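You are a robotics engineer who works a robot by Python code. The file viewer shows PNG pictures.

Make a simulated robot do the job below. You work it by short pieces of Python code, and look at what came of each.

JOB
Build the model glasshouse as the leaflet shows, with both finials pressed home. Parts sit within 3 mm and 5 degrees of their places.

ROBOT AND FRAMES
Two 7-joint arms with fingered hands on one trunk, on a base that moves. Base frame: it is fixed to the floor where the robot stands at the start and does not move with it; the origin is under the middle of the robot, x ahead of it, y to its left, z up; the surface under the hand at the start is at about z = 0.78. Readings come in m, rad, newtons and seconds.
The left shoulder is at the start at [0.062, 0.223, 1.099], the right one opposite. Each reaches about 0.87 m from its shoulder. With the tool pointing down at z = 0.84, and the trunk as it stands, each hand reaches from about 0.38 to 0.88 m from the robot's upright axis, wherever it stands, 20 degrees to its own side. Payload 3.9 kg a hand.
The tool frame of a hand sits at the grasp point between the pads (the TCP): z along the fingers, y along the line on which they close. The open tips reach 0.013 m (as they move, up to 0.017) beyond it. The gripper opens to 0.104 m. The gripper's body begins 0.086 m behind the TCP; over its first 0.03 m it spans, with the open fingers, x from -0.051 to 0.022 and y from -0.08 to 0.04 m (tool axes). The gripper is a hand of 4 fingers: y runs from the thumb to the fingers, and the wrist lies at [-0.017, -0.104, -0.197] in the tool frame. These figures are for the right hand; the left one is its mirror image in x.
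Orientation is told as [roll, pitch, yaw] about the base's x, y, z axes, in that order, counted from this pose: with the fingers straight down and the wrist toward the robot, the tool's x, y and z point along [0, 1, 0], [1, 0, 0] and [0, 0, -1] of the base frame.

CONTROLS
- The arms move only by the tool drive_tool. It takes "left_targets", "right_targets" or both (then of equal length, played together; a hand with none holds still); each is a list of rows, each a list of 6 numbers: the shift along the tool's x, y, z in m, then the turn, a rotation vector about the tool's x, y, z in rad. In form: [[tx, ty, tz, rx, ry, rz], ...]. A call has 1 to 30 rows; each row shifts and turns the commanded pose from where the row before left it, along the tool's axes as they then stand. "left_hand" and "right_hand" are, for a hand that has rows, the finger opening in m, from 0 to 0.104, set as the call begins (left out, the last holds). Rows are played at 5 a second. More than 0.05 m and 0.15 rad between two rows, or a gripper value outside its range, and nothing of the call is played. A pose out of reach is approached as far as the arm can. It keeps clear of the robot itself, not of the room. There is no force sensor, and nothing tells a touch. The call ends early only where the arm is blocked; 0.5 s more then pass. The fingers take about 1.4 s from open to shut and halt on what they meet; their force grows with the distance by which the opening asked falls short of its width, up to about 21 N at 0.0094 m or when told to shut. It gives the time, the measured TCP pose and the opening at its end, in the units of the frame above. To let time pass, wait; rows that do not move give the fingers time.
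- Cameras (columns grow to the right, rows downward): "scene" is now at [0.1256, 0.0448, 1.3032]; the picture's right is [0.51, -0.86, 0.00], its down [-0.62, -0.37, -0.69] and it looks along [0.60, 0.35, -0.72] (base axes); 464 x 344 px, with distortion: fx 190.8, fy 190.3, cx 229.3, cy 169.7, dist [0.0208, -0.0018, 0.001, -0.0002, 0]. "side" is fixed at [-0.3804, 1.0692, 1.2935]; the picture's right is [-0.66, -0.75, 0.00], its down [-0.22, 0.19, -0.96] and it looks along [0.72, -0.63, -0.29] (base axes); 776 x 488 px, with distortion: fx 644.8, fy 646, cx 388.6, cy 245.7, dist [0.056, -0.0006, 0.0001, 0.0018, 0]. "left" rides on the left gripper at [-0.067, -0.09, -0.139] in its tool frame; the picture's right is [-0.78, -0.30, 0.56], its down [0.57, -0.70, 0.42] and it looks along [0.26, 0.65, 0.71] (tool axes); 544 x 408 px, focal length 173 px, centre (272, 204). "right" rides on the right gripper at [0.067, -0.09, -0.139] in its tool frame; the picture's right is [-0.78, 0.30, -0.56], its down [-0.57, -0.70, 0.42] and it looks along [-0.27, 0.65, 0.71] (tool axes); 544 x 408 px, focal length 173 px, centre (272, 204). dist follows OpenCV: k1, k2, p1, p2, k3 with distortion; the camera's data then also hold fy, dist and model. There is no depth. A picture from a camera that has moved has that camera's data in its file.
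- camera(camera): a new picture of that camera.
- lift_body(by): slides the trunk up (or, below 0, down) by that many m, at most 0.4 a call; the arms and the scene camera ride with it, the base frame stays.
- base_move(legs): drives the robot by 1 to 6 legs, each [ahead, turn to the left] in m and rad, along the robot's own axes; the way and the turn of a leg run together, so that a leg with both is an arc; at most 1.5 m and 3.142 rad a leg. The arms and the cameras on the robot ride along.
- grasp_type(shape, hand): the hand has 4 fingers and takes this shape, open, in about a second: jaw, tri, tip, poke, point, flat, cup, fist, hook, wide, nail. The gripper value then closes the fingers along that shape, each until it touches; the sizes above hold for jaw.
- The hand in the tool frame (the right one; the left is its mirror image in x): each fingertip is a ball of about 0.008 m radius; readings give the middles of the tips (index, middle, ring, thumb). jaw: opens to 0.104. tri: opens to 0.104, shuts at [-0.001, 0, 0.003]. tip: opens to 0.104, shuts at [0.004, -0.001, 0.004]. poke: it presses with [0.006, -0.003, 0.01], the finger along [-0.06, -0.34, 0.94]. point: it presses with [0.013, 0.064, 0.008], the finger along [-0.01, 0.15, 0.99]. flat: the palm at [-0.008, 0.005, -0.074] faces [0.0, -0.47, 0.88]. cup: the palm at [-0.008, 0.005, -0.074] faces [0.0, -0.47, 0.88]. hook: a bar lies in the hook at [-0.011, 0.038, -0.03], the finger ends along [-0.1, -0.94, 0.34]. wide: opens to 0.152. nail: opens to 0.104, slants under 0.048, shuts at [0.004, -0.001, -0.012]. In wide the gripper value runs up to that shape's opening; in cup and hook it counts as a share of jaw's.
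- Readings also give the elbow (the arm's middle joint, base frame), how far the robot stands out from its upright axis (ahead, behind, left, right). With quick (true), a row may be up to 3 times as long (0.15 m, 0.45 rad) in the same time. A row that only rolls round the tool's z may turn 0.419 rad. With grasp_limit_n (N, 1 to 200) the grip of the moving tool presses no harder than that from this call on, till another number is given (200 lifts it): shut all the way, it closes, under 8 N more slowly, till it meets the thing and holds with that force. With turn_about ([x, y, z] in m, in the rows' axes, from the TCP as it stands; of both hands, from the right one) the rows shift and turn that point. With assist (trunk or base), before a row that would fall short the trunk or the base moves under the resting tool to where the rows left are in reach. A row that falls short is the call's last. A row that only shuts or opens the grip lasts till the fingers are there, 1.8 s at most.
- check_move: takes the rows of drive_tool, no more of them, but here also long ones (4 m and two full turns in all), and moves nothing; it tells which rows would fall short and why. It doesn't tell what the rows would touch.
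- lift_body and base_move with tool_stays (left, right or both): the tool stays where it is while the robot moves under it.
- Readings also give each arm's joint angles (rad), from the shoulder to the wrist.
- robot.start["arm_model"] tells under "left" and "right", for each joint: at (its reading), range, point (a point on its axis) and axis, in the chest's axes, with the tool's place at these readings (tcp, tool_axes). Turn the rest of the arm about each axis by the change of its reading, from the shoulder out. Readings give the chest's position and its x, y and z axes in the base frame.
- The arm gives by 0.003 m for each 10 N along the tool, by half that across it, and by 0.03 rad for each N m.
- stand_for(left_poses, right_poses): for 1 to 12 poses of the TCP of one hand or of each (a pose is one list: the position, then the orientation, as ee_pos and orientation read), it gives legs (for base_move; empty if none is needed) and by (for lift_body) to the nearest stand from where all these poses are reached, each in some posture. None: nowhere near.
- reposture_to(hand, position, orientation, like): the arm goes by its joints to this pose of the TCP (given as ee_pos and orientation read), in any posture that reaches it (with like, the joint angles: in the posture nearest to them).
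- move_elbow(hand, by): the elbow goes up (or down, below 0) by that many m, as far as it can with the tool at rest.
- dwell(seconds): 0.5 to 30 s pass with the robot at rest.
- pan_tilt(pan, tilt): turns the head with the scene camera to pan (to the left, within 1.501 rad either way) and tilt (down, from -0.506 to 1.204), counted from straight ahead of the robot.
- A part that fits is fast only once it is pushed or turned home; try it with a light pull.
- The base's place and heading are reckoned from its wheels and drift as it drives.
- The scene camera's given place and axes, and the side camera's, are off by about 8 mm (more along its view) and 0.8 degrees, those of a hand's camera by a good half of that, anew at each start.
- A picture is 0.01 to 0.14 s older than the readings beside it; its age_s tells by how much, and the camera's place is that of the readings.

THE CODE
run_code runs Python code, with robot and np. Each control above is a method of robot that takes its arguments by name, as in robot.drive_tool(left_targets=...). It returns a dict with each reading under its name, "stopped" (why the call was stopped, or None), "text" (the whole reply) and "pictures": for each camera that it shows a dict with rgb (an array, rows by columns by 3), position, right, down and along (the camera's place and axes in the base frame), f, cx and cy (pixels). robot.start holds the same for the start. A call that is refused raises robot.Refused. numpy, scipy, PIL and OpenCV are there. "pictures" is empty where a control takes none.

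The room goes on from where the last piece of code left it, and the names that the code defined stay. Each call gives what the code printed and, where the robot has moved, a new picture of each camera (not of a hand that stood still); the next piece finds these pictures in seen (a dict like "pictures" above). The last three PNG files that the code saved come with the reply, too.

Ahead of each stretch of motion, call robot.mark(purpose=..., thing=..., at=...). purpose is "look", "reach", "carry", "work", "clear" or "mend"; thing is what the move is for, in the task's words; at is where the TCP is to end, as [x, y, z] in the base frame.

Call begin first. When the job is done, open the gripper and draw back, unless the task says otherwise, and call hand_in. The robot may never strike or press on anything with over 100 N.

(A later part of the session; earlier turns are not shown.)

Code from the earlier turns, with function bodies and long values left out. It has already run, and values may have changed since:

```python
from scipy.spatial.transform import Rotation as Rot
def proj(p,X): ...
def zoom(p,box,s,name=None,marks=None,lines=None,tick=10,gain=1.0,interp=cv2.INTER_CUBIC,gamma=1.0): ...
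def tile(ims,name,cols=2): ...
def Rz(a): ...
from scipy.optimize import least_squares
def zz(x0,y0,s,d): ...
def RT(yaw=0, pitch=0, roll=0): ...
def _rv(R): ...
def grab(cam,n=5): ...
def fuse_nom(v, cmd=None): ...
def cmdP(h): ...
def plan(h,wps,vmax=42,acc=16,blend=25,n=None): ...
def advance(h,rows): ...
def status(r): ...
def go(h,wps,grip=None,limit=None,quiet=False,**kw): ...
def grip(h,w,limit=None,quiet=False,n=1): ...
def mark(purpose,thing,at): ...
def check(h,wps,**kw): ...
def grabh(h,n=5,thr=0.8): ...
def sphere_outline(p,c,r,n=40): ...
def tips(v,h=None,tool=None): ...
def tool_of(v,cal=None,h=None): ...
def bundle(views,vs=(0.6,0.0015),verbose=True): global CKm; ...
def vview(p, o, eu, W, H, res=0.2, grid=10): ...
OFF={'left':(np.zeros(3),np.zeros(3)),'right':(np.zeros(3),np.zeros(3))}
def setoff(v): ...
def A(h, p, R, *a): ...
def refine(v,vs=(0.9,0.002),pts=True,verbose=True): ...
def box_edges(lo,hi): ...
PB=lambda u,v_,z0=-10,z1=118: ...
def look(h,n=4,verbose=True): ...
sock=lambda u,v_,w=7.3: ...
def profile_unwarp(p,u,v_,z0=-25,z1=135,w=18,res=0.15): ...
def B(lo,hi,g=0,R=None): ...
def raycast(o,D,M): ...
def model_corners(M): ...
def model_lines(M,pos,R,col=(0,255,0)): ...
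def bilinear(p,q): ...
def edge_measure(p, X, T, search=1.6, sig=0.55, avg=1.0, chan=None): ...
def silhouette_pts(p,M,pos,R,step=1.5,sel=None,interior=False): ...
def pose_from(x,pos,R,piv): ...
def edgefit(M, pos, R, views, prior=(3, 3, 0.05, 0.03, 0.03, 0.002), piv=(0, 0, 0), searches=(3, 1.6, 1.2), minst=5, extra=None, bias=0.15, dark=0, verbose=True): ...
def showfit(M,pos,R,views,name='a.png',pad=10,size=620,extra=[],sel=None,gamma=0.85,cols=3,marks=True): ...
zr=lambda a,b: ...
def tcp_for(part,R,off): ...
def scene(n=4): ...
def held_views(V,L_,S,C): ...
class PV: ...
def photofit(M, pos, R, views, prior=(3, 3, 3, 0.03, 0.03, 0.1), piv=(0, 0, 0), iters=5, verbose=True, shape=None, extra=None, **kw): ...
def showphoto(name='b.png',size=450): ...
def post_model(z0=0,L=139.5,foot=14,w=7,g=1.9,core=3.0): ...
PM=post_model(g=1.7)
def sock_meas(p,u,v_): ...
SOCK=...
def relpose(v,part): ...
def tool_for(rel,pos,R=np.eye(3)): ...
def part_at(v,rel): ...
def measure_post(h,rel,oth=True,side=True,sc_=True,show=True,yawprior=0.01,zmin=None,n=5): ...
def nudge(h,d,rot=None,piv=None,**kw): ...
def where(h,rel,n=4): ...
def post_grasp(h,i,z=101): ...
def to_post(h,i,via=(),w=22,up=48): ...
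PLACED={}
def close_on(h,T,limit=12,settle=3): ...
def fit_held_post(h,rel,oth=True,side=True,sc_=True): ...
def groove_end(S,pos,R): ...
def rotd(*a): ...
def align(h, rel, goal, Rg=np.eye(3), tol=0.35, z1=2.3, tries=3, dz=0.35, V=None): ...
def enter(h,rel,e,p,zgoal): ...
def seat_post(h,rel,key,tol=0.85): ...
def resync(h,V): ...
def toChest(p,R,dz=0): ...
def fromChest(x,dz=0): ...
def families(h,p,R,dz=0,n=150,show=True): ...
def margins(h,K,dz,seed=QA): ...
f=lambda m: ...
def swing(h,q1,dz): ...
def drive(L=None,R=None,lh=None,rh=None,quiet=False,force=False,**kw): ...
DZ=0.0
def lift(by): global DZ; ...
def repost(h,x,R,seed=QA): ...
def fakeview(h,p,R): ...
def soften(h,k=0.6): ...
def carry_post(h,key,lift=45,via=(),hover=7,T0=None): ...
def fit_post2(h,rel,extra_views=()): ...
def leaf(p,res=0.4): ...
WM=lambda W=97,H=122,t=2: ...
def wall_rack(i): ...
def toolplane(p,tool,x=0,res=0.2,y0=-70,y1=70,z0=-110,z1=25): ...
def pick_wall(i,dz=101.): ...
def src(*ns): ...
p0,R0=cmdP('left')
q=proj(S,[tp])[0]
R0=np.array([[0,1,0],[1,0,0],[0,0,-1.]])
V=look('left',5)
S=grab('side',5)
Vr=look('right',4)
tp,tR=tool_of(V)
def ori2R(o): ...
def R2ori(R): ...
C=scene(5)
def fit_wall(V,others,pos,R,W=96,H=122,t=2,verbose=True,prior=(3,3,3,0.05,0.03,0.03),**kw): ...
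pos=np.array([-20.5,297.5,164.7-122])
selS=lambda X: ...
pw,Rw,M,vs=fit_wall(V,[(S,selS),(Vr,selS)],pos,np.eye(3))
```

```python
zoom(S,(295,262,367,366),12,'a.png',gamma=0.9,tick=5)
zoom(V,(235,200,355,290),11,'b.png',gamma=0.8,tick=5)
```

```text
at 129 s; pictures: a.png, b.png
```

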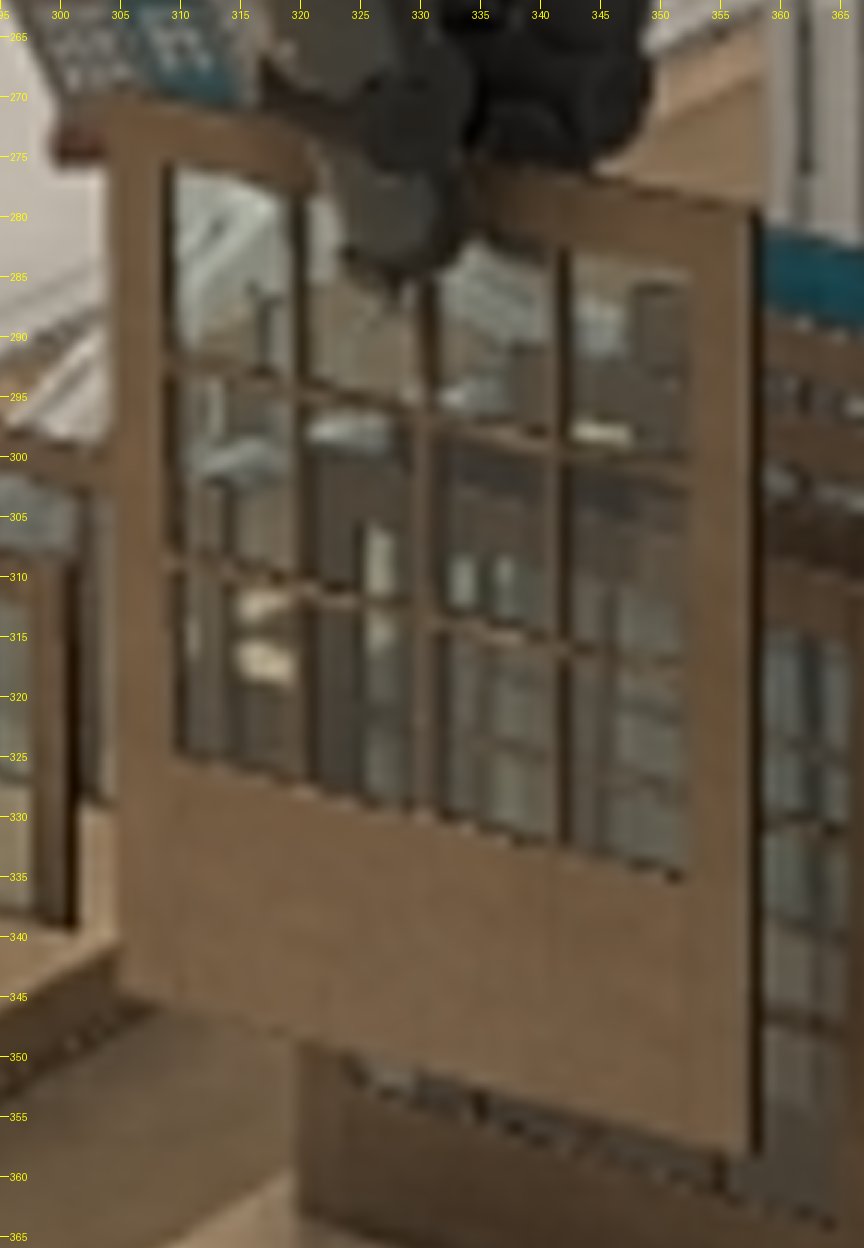

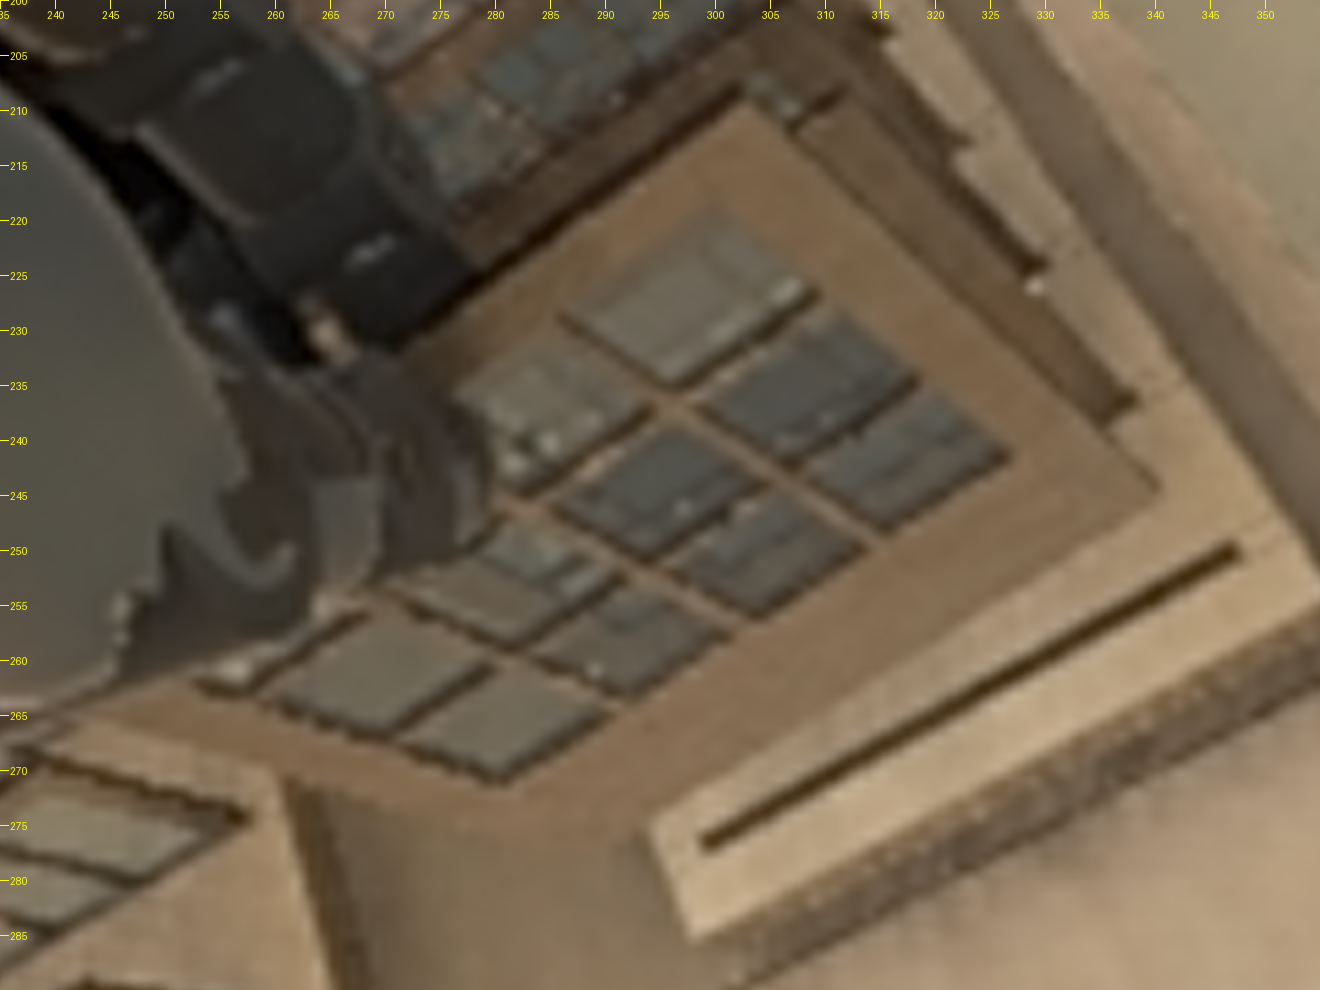

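```python
obsS=zz(295,262,12,{'TL':(105,95),'TR':(748,208),'BL':(118,995),'BR':(748,1155),'wBL':(172,755),'wBR':(688,883),'wTL':(165,162),'wTR':(690,272),'c01':(424,620),'c02':(422,415)})
obsV=zz(235,200,11,{'TR':(745,100),'BR':(1162,488),'wBR':(1018,458),'wBL':(497,790),'wTR':(712,200),'cm2':(678,403),'c02':(530,505),'cm1':(790,480),'c01':(645,572),'cp1':(515,660)})
def wpts(W,H,wx,z0,z1):
    a=z0+(z1-z0)/3;b=z0+2*(z1-z0)/3
    return {'TL':(W/2,1,H),'TR':(-W/2,1,H),'BL':(W/2,1,0),'BR':(-W/2,1,0),'wBL':(wx,1,z0),'wBR':(-wx,1,z0),'wTL':(wx,1,z1),'wTR':(-wx,1,z1),'c01':(0,1,a),'c02':(0,1,b),'cm2':(-wx/2,1,b),'cm1':(-wx/2,1,a),'cp1':(wx/2,1,a)}
def res_(x):
    Rr_=Rot.from_rotvec(x[3:6]).as_matrix(); Pm=wpts(*x[6:]); o=[]
    for vw,ob in((S,obsS),(V,obsV)):
        for k_,uv in ob.items(): o.append(proj(vw,x[:3]+Rr_@np.array(Pm[k_]))[0]-uv)
    return np.concatenate(o)
rr=least_squares(res_,np.r_[-20,297,43,0,0,0,96,122,40,33,113]); print(np.round(rr.x[:3],2),np.round(np.degrees(rr.x[3:6]),2),np.round(rr.x[6:],2),np.round(res_(rr.x),1))
pw=rr.x[:3];Rw=Rot.from_rotvec(rr.x[3:6]).as_matrix()
pw,Rw,M,vs=fit_wall(V,[(S,selS),(Vr,selS)],pw,Rw,W=rr.x[6],H=rr.x[7],searches=(1.2,1.0))
showfit(M,pw,Rw,vs+[C],'a.png',size=800,cols=2)
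```

```text
[-20.09 301.5   41.61] [1.94 0.44 2.45] [ 96.55 122.84  39.69  34.65 114.2 ] [ 0.2 -0.6  0.4  0.5  0.5 -0.3  0.1  0.1  0.1 -0.   0.3 -0.1 -0.1  0.2  0.3 -0.1  0.2 -0.1  0.2  0.3 -0.   0.1  0.2  0.5 -0.1 -0.5  0.5 -0.2 -0.1 -0.2 -0.3
  0.5 -0.5  0.7 -0.3  0.1  0.1  0.3 -0.2  0.4]
fit [-20.14 302.35  42.14] rot deg [2.49 0.48 2.61] sd [0.07 0.08 0.1 ] [0.06 0.07 0.1 ] [('left', 114, 0.11, -0.19), ('side', 142, 0.26, 0.16), ('right', 74, 0.18, -0.0)]
at 129 s; pictures: a.png
```

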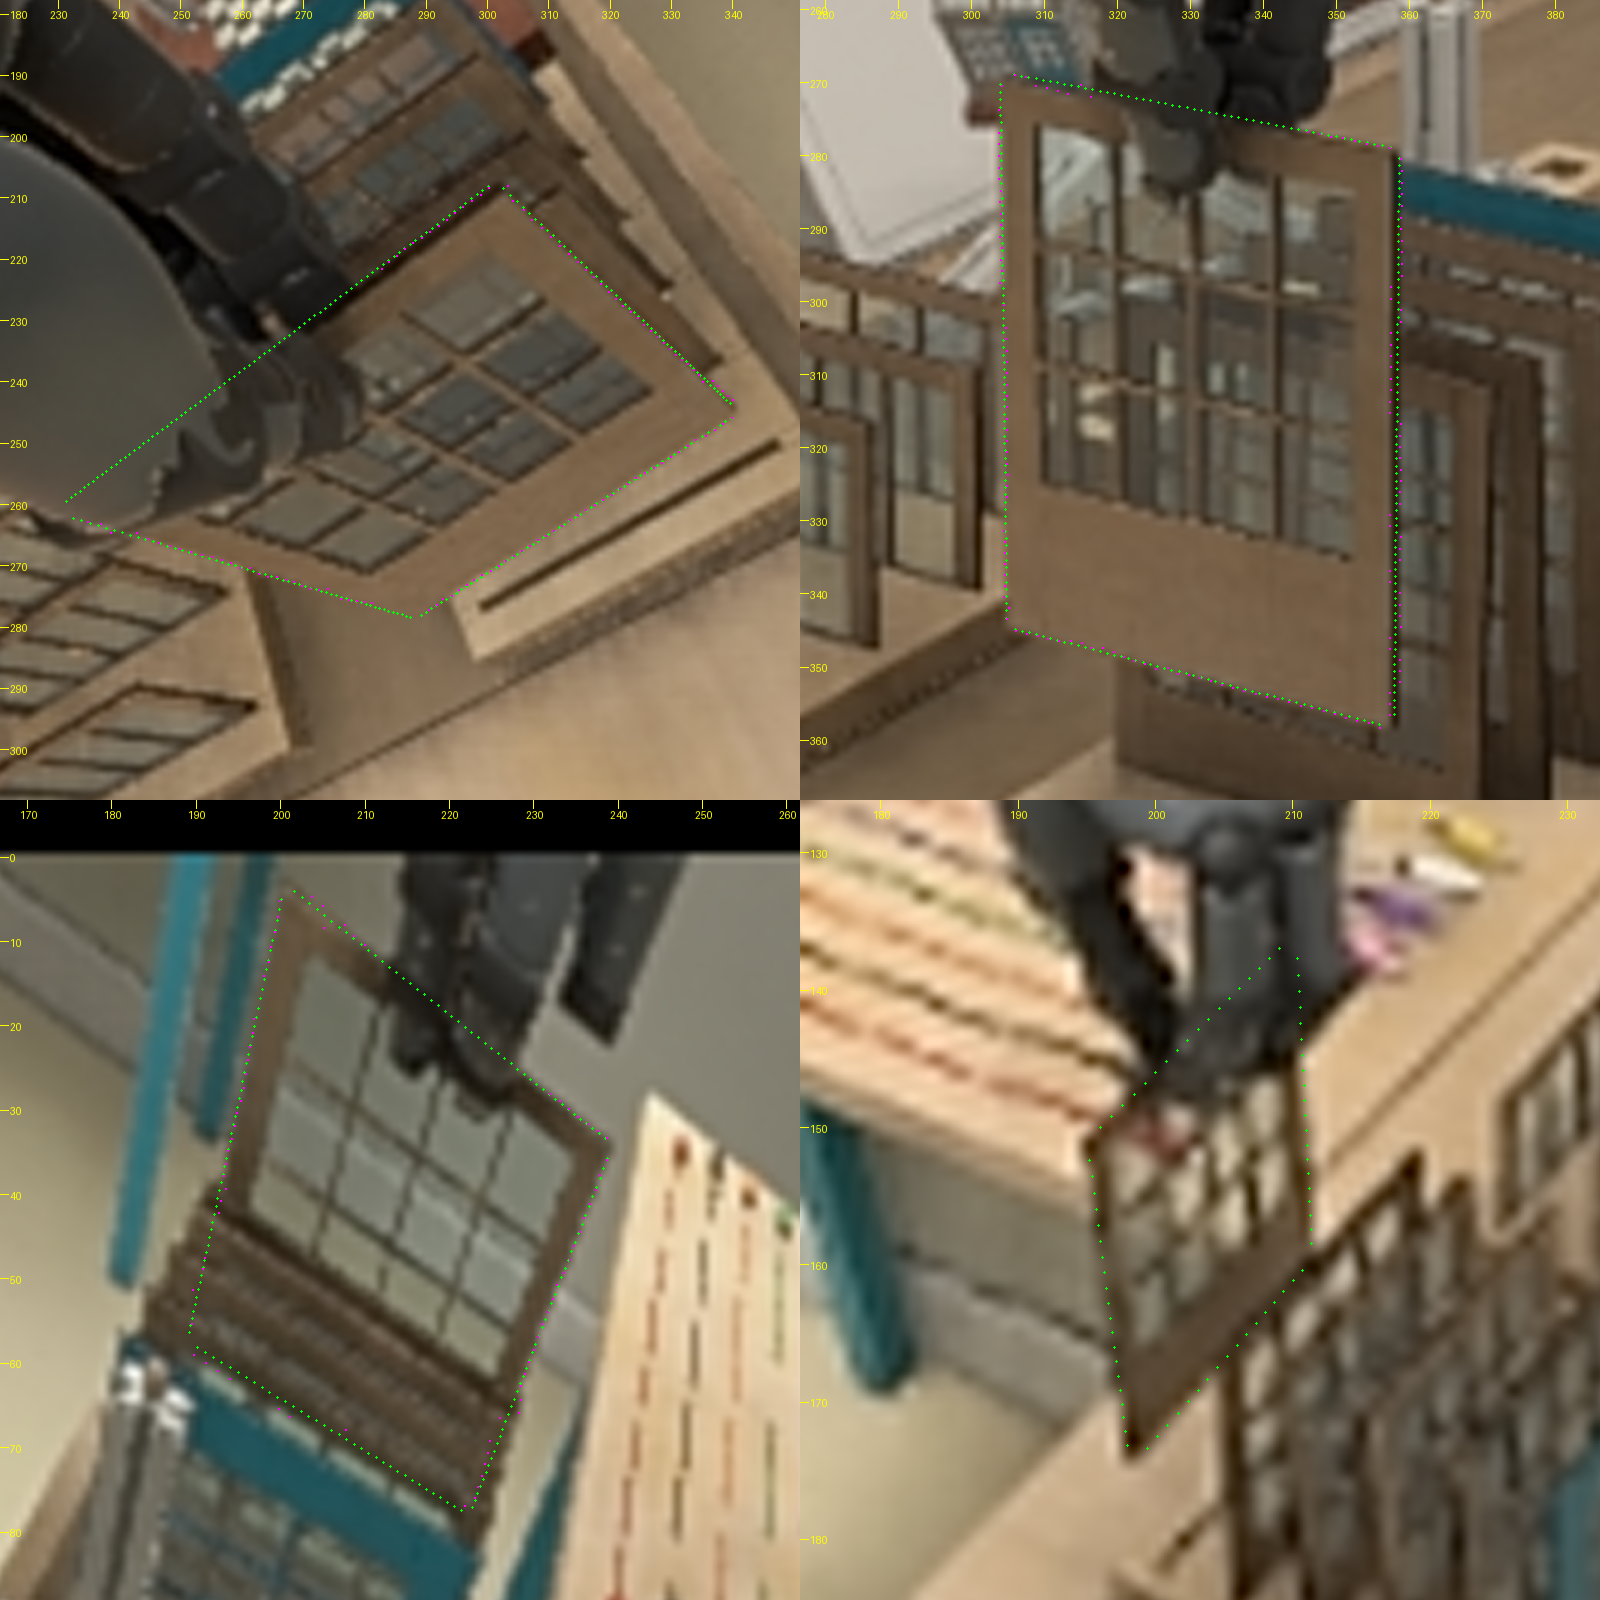

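```python
VW0=V; RELW=relpose(V,(pw,Rw)); print(RELW, PLACED)
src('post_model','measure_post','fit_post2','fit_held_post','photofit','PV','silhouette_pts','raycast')
print(PM)
```

```text
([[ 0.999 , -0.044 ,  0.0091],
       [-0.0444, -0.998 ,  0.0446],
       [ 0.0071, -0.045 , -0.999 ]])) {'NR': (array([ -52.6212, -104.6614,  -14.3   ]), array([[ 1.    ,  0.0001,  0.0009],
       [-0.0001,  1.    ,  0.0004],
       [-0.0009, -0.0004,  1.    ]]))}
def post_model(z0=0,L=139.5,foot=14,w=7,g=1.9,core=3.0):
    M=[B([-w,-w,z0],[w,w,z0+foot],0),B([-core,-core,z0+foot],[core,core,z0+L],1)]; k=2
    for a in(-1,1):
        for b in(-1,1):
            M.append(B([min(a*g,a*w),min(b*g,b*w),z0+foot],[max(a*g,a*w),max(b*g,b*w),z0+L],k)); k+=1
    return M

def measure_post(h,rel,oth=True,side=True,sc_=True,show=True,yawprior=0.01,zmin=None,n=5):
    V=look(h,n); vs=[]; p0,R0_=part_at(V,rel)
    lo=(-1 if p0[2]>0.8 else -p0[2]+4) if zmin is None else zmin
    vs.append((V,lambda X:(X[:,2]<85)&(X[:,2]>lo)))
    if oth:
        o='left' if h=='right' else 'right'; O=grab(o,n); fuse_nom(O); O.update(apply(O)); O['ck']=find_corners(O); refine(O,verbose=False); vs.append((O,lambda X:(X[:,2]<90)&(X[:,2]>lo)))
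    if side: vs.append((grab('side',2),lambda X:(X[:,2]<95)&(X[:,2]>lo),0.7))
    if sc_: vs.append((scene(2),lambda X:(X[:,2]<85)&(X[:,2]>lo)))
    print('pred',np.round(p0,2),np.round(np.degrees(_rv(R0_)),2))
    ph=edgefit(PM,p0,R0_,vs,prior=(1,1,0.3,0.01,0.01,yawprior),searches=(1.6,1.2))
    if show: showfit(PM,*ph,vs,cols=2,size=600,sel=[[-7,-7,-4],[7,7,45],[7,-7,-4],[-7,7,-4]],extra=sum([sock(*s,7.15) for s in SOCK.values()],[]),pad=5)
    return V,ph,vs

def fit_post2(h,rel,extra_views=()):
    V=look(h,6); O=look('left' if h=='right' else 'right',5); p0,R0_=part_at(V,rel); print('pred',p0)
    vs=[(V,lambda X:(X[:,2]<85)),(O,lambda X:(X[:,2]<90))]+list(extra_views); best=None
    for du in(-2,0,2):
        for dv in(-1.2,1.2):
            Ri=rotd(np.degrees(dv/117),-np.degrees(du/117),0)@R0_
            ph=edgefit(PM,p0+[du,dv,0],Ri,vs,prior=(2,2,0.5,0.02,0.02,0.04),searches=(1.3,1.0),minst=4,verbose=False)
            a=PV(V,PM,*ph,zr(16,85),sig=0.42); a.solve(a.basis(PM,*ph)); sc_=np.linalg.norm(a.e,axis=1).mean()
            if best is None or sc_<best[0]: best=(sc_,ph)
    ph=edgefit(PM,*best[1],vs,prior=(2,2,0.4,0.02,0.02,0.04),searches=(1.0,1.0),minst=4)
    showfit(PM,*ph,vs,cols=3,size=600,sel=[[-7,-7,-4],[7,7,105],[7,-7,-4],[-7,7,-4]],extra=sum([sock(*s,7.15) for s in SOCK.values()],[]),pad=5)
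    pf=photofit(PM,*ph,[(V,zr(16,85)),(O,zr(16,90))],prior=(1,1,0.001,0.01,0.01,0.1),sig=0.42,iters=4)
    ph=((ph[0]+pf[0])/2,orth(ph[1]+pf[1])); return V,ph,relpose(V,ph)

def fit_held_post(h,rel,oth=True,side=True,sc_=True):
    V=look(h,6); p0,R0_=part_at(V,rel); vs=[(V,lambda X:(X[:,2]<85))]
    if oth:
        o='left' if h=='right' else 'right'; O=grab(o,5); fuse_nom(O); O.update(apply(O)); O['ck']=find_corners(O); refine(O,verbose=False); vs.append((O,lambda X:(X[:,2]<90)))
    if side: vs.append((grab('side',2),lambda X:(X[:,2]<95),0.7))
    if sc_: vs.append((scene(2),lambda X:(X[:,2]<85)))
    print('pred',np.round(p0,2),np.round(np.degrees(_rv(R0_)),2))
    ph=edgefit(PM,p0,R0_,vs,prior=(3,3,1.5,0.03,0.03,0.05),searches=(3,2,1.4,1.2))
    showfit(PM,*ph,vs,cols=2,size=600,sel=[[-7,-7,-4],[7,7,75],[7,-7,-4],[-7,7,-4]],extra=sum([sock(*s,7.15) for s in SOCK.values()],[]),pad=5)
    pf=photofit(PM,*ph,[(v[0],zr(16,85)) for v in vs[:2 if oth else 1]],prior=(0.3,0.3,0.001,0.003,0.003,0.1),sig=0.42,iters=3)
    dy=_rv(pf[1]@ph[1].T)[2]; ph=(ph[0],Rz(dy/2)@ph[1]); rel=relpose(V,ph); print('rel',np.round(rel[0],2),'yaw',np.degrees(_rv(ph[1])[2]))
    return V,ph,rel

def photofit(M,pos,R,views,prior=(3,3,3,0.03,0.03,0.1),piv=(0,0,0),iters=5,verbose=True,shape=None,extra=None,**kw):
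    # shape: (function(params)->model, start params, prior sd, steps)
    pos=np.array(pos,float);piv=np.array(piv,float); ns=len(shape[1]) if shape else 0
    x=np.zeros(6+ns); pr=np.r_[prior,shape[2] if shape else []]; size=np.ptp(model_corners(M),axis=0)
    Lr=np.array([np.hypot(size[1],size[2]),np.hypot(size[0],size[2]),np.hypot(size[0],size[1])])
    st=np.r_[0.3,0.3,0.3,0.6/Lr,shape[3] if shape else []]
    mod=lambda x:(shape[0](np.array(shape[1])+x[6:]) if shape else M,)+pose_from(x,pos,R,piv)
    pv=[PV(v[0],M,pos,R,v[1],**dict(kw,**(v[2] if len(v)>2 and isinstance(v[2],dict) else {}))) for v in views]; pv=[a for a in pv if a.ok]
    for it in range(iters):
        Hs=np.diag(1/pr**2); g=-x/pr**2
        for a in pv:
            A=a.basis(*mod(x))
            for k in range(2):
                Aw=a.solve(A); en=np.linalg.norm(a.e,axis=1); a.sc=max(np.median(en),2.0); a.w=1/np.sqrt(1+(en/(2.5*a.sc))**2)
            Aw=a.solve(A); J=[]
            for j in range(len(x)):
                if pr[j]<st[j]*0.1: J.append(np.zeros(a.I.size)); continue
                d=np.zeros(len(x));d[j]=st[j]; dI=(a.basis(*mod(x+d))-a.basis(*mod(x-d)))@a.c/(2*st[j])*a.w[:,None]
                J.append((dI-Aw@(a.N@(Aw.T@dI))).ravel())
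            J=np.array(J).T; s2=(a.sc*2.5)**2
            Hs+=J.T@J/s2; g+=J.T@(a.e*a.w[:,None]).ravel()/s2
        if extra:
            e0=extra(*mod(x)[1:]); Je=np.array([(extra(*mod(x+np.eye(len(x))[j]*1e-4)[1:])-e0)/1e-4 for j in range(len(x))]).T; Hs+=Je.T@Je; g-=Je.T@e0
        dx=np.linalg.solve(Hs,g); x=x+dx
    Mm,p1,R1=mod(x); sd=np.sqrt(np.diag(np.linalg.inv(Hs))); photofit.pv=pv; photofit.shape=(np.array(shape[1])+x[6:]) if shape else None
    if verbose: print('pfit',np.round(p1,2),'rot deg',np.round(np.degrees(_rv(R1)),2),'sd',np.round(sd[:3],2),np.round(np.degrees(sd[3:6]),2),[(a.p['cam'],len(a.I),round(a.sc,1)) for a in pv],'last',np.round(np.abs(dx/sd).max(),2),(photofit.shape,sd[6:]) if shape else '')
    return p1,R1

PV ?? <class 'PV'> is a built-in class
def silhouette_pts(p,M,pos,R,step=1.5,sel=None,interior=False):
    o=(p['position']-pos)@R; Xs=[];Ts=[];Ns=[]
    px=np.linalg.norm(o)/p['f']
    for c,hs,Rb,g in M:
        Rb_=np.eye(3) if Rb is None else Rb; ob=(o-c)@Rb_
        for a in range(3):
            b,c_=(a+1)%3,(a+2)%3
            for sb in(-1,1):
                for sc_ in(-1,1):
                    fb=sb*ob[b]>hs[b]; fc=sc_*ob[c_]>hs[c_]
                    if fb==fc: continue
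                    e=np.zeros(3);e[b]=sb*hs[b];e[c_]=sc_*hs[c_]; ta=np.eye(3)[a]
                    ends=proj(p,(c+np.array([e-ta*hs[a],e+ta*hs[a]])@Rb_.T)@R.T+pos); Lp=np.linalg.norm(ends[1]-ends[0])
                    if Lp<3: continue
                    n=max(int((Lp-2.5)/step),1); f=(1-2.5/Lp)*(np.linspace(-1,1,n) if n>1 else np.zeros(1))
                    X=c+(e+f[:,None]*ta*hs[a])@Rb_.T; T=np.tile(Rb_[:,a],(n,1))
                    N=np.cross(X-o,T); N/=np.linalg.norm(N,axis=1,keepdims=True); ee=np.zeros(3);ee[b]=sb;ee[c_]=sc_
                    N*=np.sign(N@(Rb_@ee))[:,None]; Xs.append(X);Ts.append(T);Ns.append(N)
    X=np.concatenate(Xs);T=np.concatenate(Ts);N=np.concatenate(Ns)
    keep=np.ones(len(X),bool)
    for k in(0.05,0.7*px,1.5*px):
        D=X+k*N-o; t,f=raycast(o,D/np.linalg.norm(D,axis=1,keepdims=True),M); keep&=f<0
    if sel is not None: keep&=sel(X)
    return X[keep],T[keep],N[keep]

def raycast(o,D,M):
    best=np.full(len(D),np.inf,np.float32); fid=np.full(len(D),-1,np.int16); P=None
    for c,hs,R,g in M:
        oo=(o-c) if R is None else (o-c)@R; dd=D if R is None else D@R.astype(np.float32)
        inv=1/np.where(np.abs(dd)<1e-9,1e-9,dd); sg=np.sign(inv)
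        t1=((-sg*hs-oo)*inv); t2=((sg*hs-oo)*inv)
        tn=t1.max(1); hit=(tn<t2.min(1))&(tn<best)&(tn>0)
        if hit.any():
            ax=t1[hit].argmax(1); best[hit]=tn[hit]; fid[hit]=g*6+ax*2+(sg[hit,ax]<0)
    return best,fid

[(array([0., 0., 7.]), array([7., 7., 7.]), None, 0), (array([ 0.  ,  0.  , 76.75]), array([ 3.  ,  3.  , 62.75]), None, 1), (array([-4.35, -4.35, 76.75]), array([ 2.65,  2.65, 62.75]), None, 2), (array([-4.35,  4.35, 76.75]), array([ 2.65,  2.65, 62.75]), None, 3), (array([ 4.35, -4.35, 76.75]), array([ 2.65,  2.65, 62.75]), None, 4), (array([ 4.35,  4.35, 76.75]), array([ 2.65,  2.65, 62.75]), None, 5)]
at 129 s; pictures: none, as the robot has not moved
```

```python
BAY={'FR':((52.4,-52.3),90),'FL':((52.4,52.4),90),'R':((-0.06,-104.63),0),'L':((-0.06,104.8),0),'NL':((-52.52,52.4),90),'NR':((-52.52,-52.3),90)}
def bay_tool(rel,nm,z):
    (u_,v_),yw=BAY[nm]; return tool_for(rel,[u_,v_,z],Rz(np.radians(yw)))
K={nm+str(z):bay_tool(RELW,nm,z) for nm in BAY for z in(145,0)}
K['up']=(np.array([-21,297,255.]),RT(-90))
mg,Q=margins('left',K,DZ)
for k_,m_,q_ in zip(K,mg,Q): print(k_,np.round(K[k_][0]),round(m_,2),np.round(q_,2))
pc,Rc=cmdP('left'); soften('left',0.5)
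Tb=bay_tool(RELW,'FR',134)
wp=[(pc+[0,1,108],Rc),A('left',Tb[0]+[0,0,20],Tb[1]),A('left',*Tb,12)]
check('left',wp,blend=[30,14])
```

```text
FR145 [ 52. -55. 263.] 0.54 [ 1.56  1.01 -1.45  1.97  1.   -1.22  1.41]
FR0 [ 52. -55. 118.] 0.65 [ 1.2   0.86 -1.44  1.86  0.62 -1.15  1.47]
FL145 [ 52.  50. 263.] 0.45 [ 1.38  1.28 -1.31  2.07  1.01 -1.14  1.22]
FL0 [ 52.  50. 118.] 0.55 [ 1.06  1.13 -1.35  1.96  0.63 -1.02  1.33]
R145 [  -2. -104.  263.] 0.83 [ 1.34  0.89 -1.02  1.68  1.94 -1.16 -0.61]
R0 [  -2. -104.  118.] 0.88 [ 1.14  0.8  -1.14  1.63  1.8  -0.97 -0.74]
L145 [ -2. 105. 263.] 0.63 [ 1.1   1.26 -0.82  1.66  2.15 -1.38 -1.  ]
L0 [ -2. 105. 118.] 0.81 [ 0.89  1.15 -0.9   1.62  2.01 -1.2  -1.15]
NL145 [-53.  50. 263.] 0.06 [ 1.18  1.48 -1.13  2.46  0.96 -1.25  1.35]
NL0 [-53.  50. 118.] 0.18 [ 0.88  1.31 -1.3   2.33  0.46 -1.13  1.48]
NR145 [-53. -55. 263.] 0.16 [ 1.57  1.16 -1.45  2.36  0.96 -1.34  1.62]
NR0 [-53. -55. 118.] 0.29 [ 1.1   0.98 -1.46  2.23  0.48 -1.33  1.63]
up [-21. 297. 255.] 0.43 [ 1.04  1.47 -0.86  1.37  2.27 -1.58 -1.37]
18 every row is in reach
left fingertips at the last pose, as now bent (base frame): [[0.539, 0.213, 1.061], [0.534, 0.231, 1.061], [0.516, 0.245, 1.128], [0.523, 0.217, 1.061]]
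at 129 s; pictures: scene, side
```

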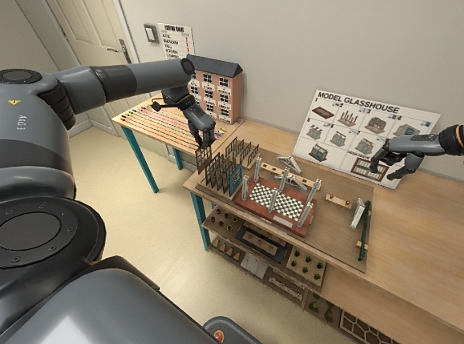

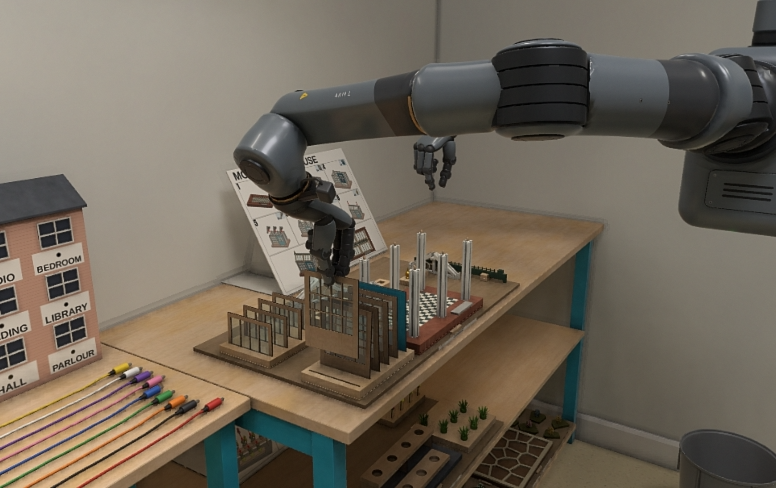

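```python
mark('carry','wall panel',bay_tool(RELW,'FR',0)[0])
go('left',wp,blend=[30,14])
V,p_,R_=where('left',RELW,6); Vr=look('right',6); S=grab('side',4); C=scene(4)
WW,WH=96.5,122.5
selO=lambda X:(X[:,2]<100)|(np.abs(X[:,0])>25)
pw,Rw,M,vs=fit_wall(V,[(Vr,selO),(S,selO,0.7),(C,selO)],p_,R_,W=WW,H=WH,searches=(2,1.3,1.0))
showfit(M,pw,Rw,vs,'a.png',size=800,cols=2)
```

```text
t 133.3 stopped None chest z 1.2163
  left cmd [ 52.4 -54.7 252.1] read-cmd [-0.3 -0.7 -1.8] mrad [-1.  3. -4.] grip 0.0 q [ 1.56  1.   -1.48  1.97  0.98 -1.19  1.43]
  right cmd [  95. -245.  200.] read-cmd [0.  0.2 0.5] mrad [-2. -0.  2.] grip 0.0219 q [ 1.18  0.96 -0.99  1.45  1.78 -1.1  -0.56]
left tool [ 51.75 -54.27 251.22] off [-0.68  0.41 -0.92] [ 1.4  4.4 -1.6]
  part [ 51.97 -51.62 132.88] [ 0.2  -0.04 89.95]
right n 119 rms 0.06 dv [-0.2 -1.   0.5  2.2  1.6  0.6]
right tool [  95.87 -244.38  199.71] off [ 0.87  0.62 -0.29] [ 1.  -1.1  1.9]
fit [ 52.39 -51.12 131.14] rot deg [ 0.51  0.05 89.99] sd [0.07 0.08 0.11] [0.08 0.05 0.08] [('left', 110, 0.12, 0.33), ('right', 106, 0.11, 0.13), ('side', 95, 0.09, 0.34), ('scene', 62, 0.17, 0.1)]
at 133 s; pictures: scene, left, side, a.png
```

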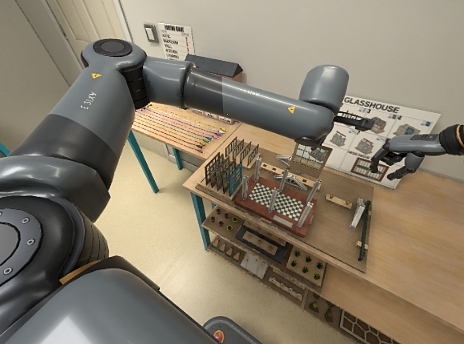

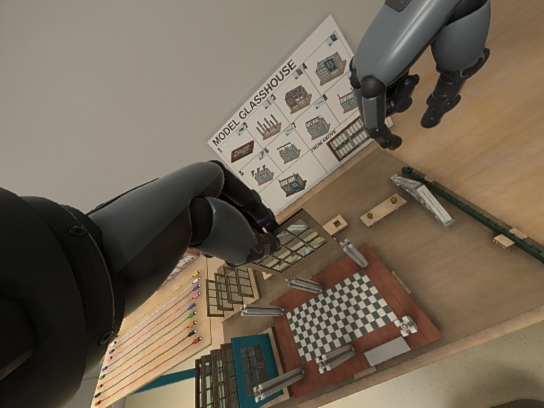

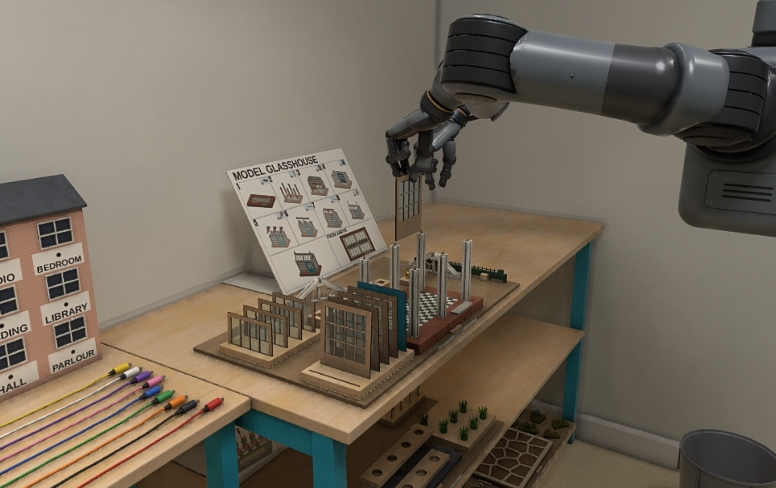

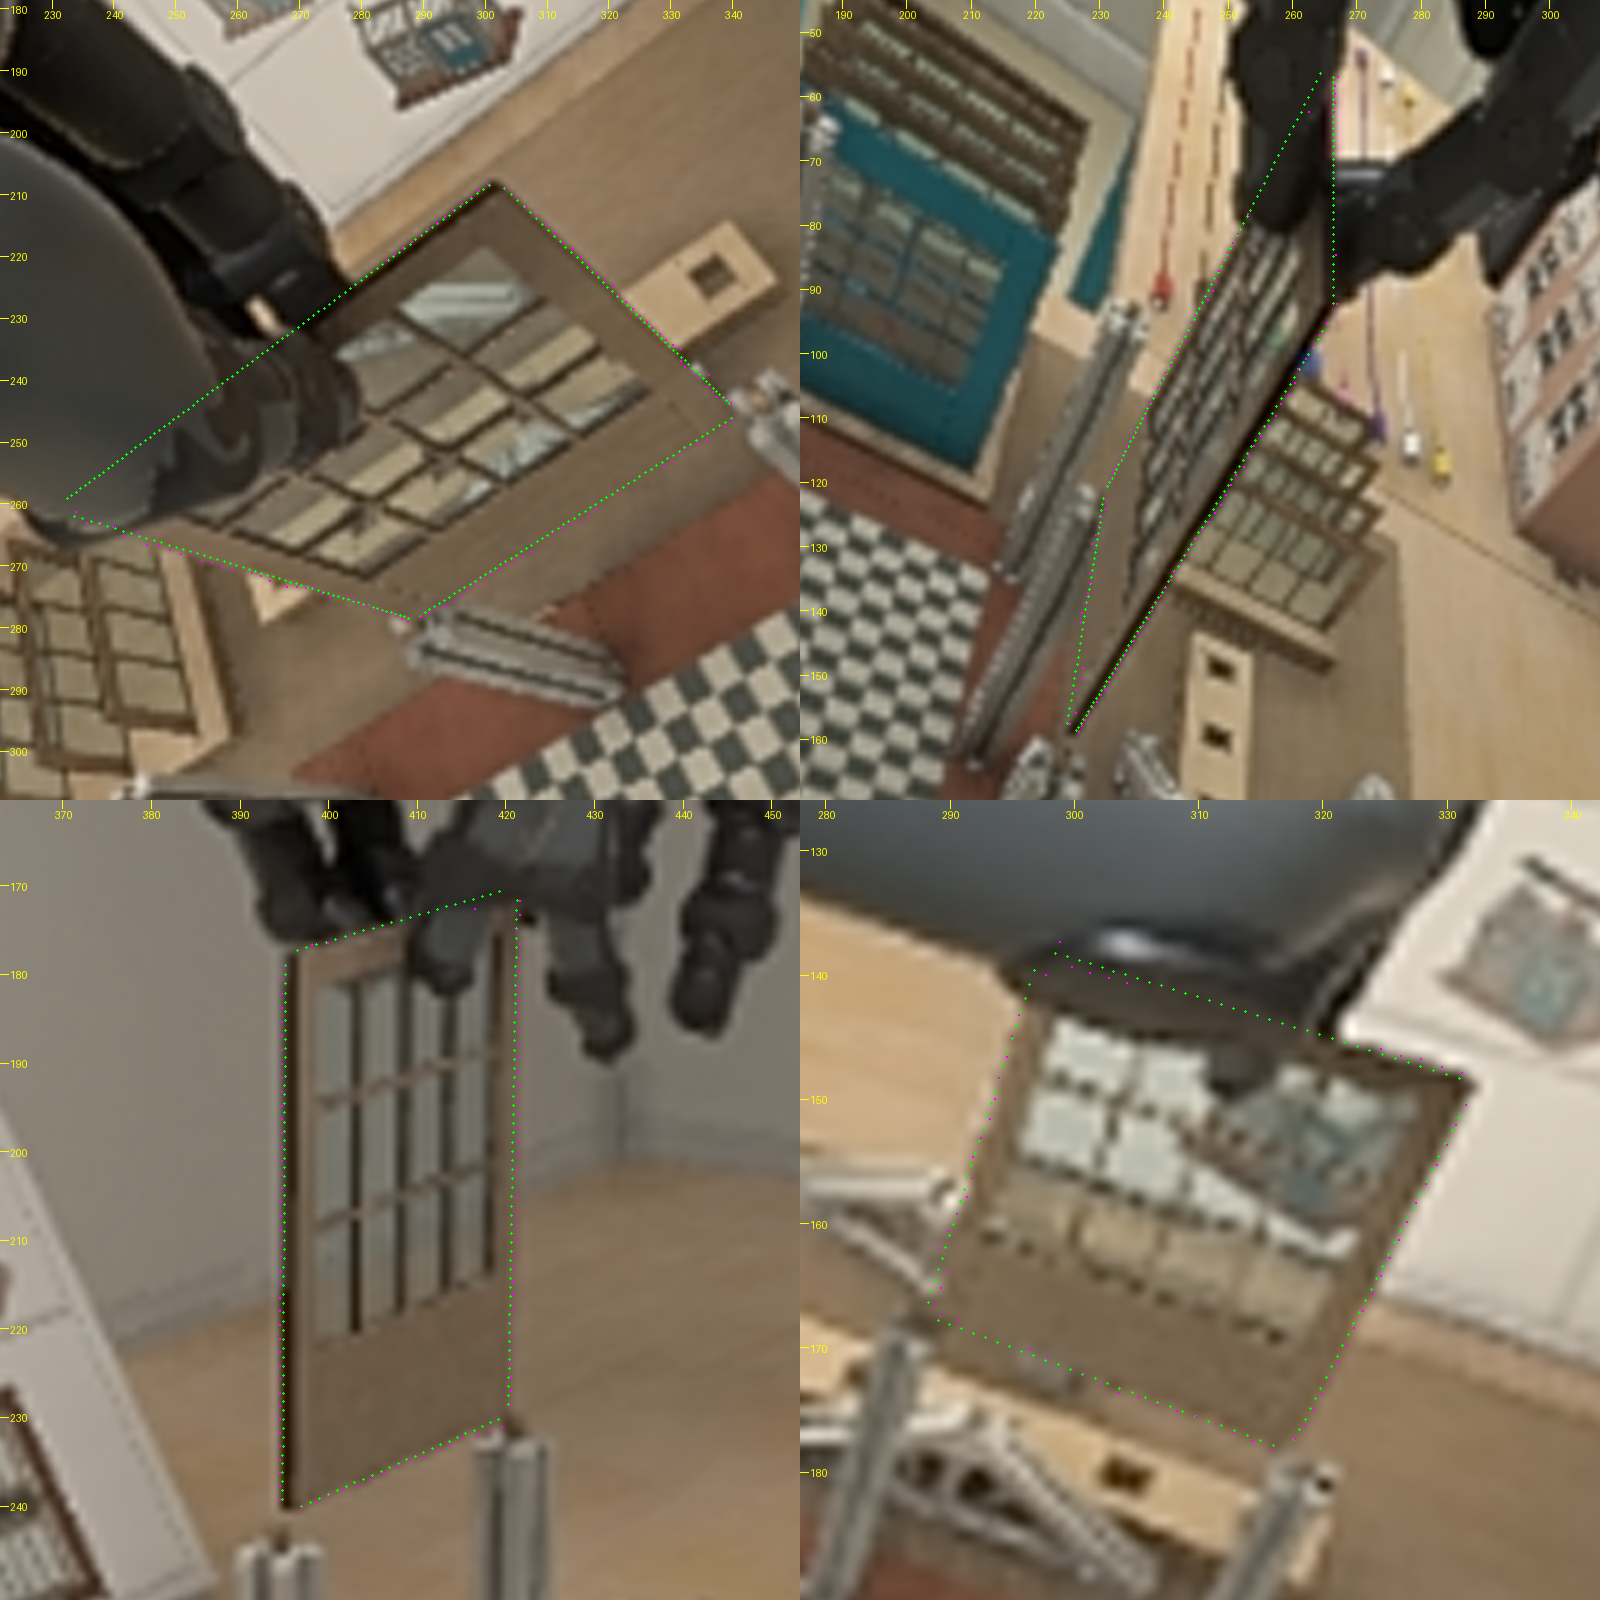

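```python
for W_,H_ in((96,122),(96,121),(96,120),(95,120),(95.5,121)):
    print(W_,H_,end=' '); fit_wall(V,[(Vr,selO),(S,selO,0.7),(C,selO)],pw+[0,0,0.5*(122.5-H_)],Rw,W=W_,H=H_,searches=(1.3,1.0))
def fit_post(nm,views,prior=0.012,verbose=True):
    pos=np.r_[SOCK[nm][:2],-15.]
    p,Rp_=edgefit(PM,pos,np.eye(3),views,prior=(0.15,0.15,0.5,prior,prior,0.02),piv=(0,0,8),searches=(1.5,1.1),minst=4,verbose=verbose)
    top=p+Rp_@[0,0,139.5]
    if verbose: print(nm,'top',np.round(top,2),'d',np.round(top[:2]-SOCK[nm][:2],2))
    return p,Rp_,top
selP=zr(18,139)
FP={}
for nm in('FR','FM'):
    FP[nm]=fit_post(nm,[(V,selP),(Vr,selP),(S,zr(70,139),0.7),(C,selP)])
ims=[]
for vw in(V,Vr):
    for nm in('FR','FM'):
        q=proj(vw,FP[nm][2])[0]; ims.append(zoom(vw,(q[0]-14,q[1]-14,q[0]+14,q[1]+14),25,tick=5,lines=model_lines(PM[1:],*FP[nm][:2])+model_lines(M,pw,Rw,(255,0,0)),gamma=0.9))
        ims.append(zoom(vw,(q[0]-14,q[1]-14,q[0]+14,q[1]+14),25,tick=5,gamma=0.9))
tile([i.resize((450,450)) for i in ims],'a.png',4)
tile([zoom(VW0,(235,200,355,290),7,gamma=0.8),zoom(V,(235,200,355,290),7,gamma=0.8)],'b.png',2)
```

```text
96 122 fit [ 52.4  -51.12 131.45] rot deg [ 0.56  0.01 90.01] sd [0.07 0.08 0.11] [0.08 0.05 0.08] [('left', 109, 0.13, 0.44), ('right', 106, 0.11, 0.16), ('side', 94, 0.1, 0.41), ('scene', 61, 0.17, 0.16)]
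96 121 fit [ 52.27 -51.23 132.02] rot deg [ 0.6   0.2  90.02] sd [0.07 0.08 0.11] [0.08 0.05 0.09] [('left', 108, 0.13, 0.48), ('right', 108, 0.14, 0.15), ('side', 93, 0.09, 0.44), ('scene', 60, 0.18, 0.18)]
96 120 fit [ 52.15 -51.33 132.62] rot deg [ 0.65  0.39 90.02] sd [0.07 0.08 0.12] [0.08 0.06 0.09] [('left', 101, 0.12, 0.5), ('right', 106, 0.15, 0.15), ('side', 93, 0.13, 0.47), ('scene', 62, 0.22, 0.2)]
95 120 fit [ 52.24 -51.28 132.63] rot deg [ 0.77  0.17 90.05] sd [0.07 0.09 0.12] [0.08 0.06 0.09] [('left', 93, 0.1, 0.63), ('right', 107, 0.15, 0.2), ('side', 91, 0.12, 0.58), ('scene', 61, 0.18, 0.32)]
95.5 121 fit [ 52.33 -51.21 132.03] rot deg [ 0.64  0.1  90.05] sd [0.07 0.08 0.11] [0.08 0.06 0.09] [('left', 98, 0.11, 0.54), ('right', 109, 0.13, 0.17), ('side', 92, 0.09, 0.51), ('scene', 62, 0.18, 0.24)]
fit [  52.28 -104.66  -15.  ] rot deg [-0.28  0.11  0.44] sd [0.12 0.12 0.5 ] [0.1  0.1  0.97] [('left', 32, 0.21, 0.02), ('right', 47, 0.12, 0.05), ('side', 28, 0.43, -0.12), ('scene', 28, 0.06, -0.06)]
FR top [  52.54 -103.98  124.5 ] d [0.14 0.62]
fit [ 52.29   0.08 -15.  ] rot deg [ 0.18 -0.15  0.49] sd [0.12 0.13 0.5 ] [0.11 0.09 1.05] [('left', 35, 0.08, 0.08), ('right', 45, 0.14, 0.14), ('side', 35, 0.09, 0.06), ('scene', 25, 0.2, -0.12)]
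FM top [ 51.92  -0.35 124.5 ] d [-0.48 -0.32]
at 133 s; pictures: a.png, b.png
```

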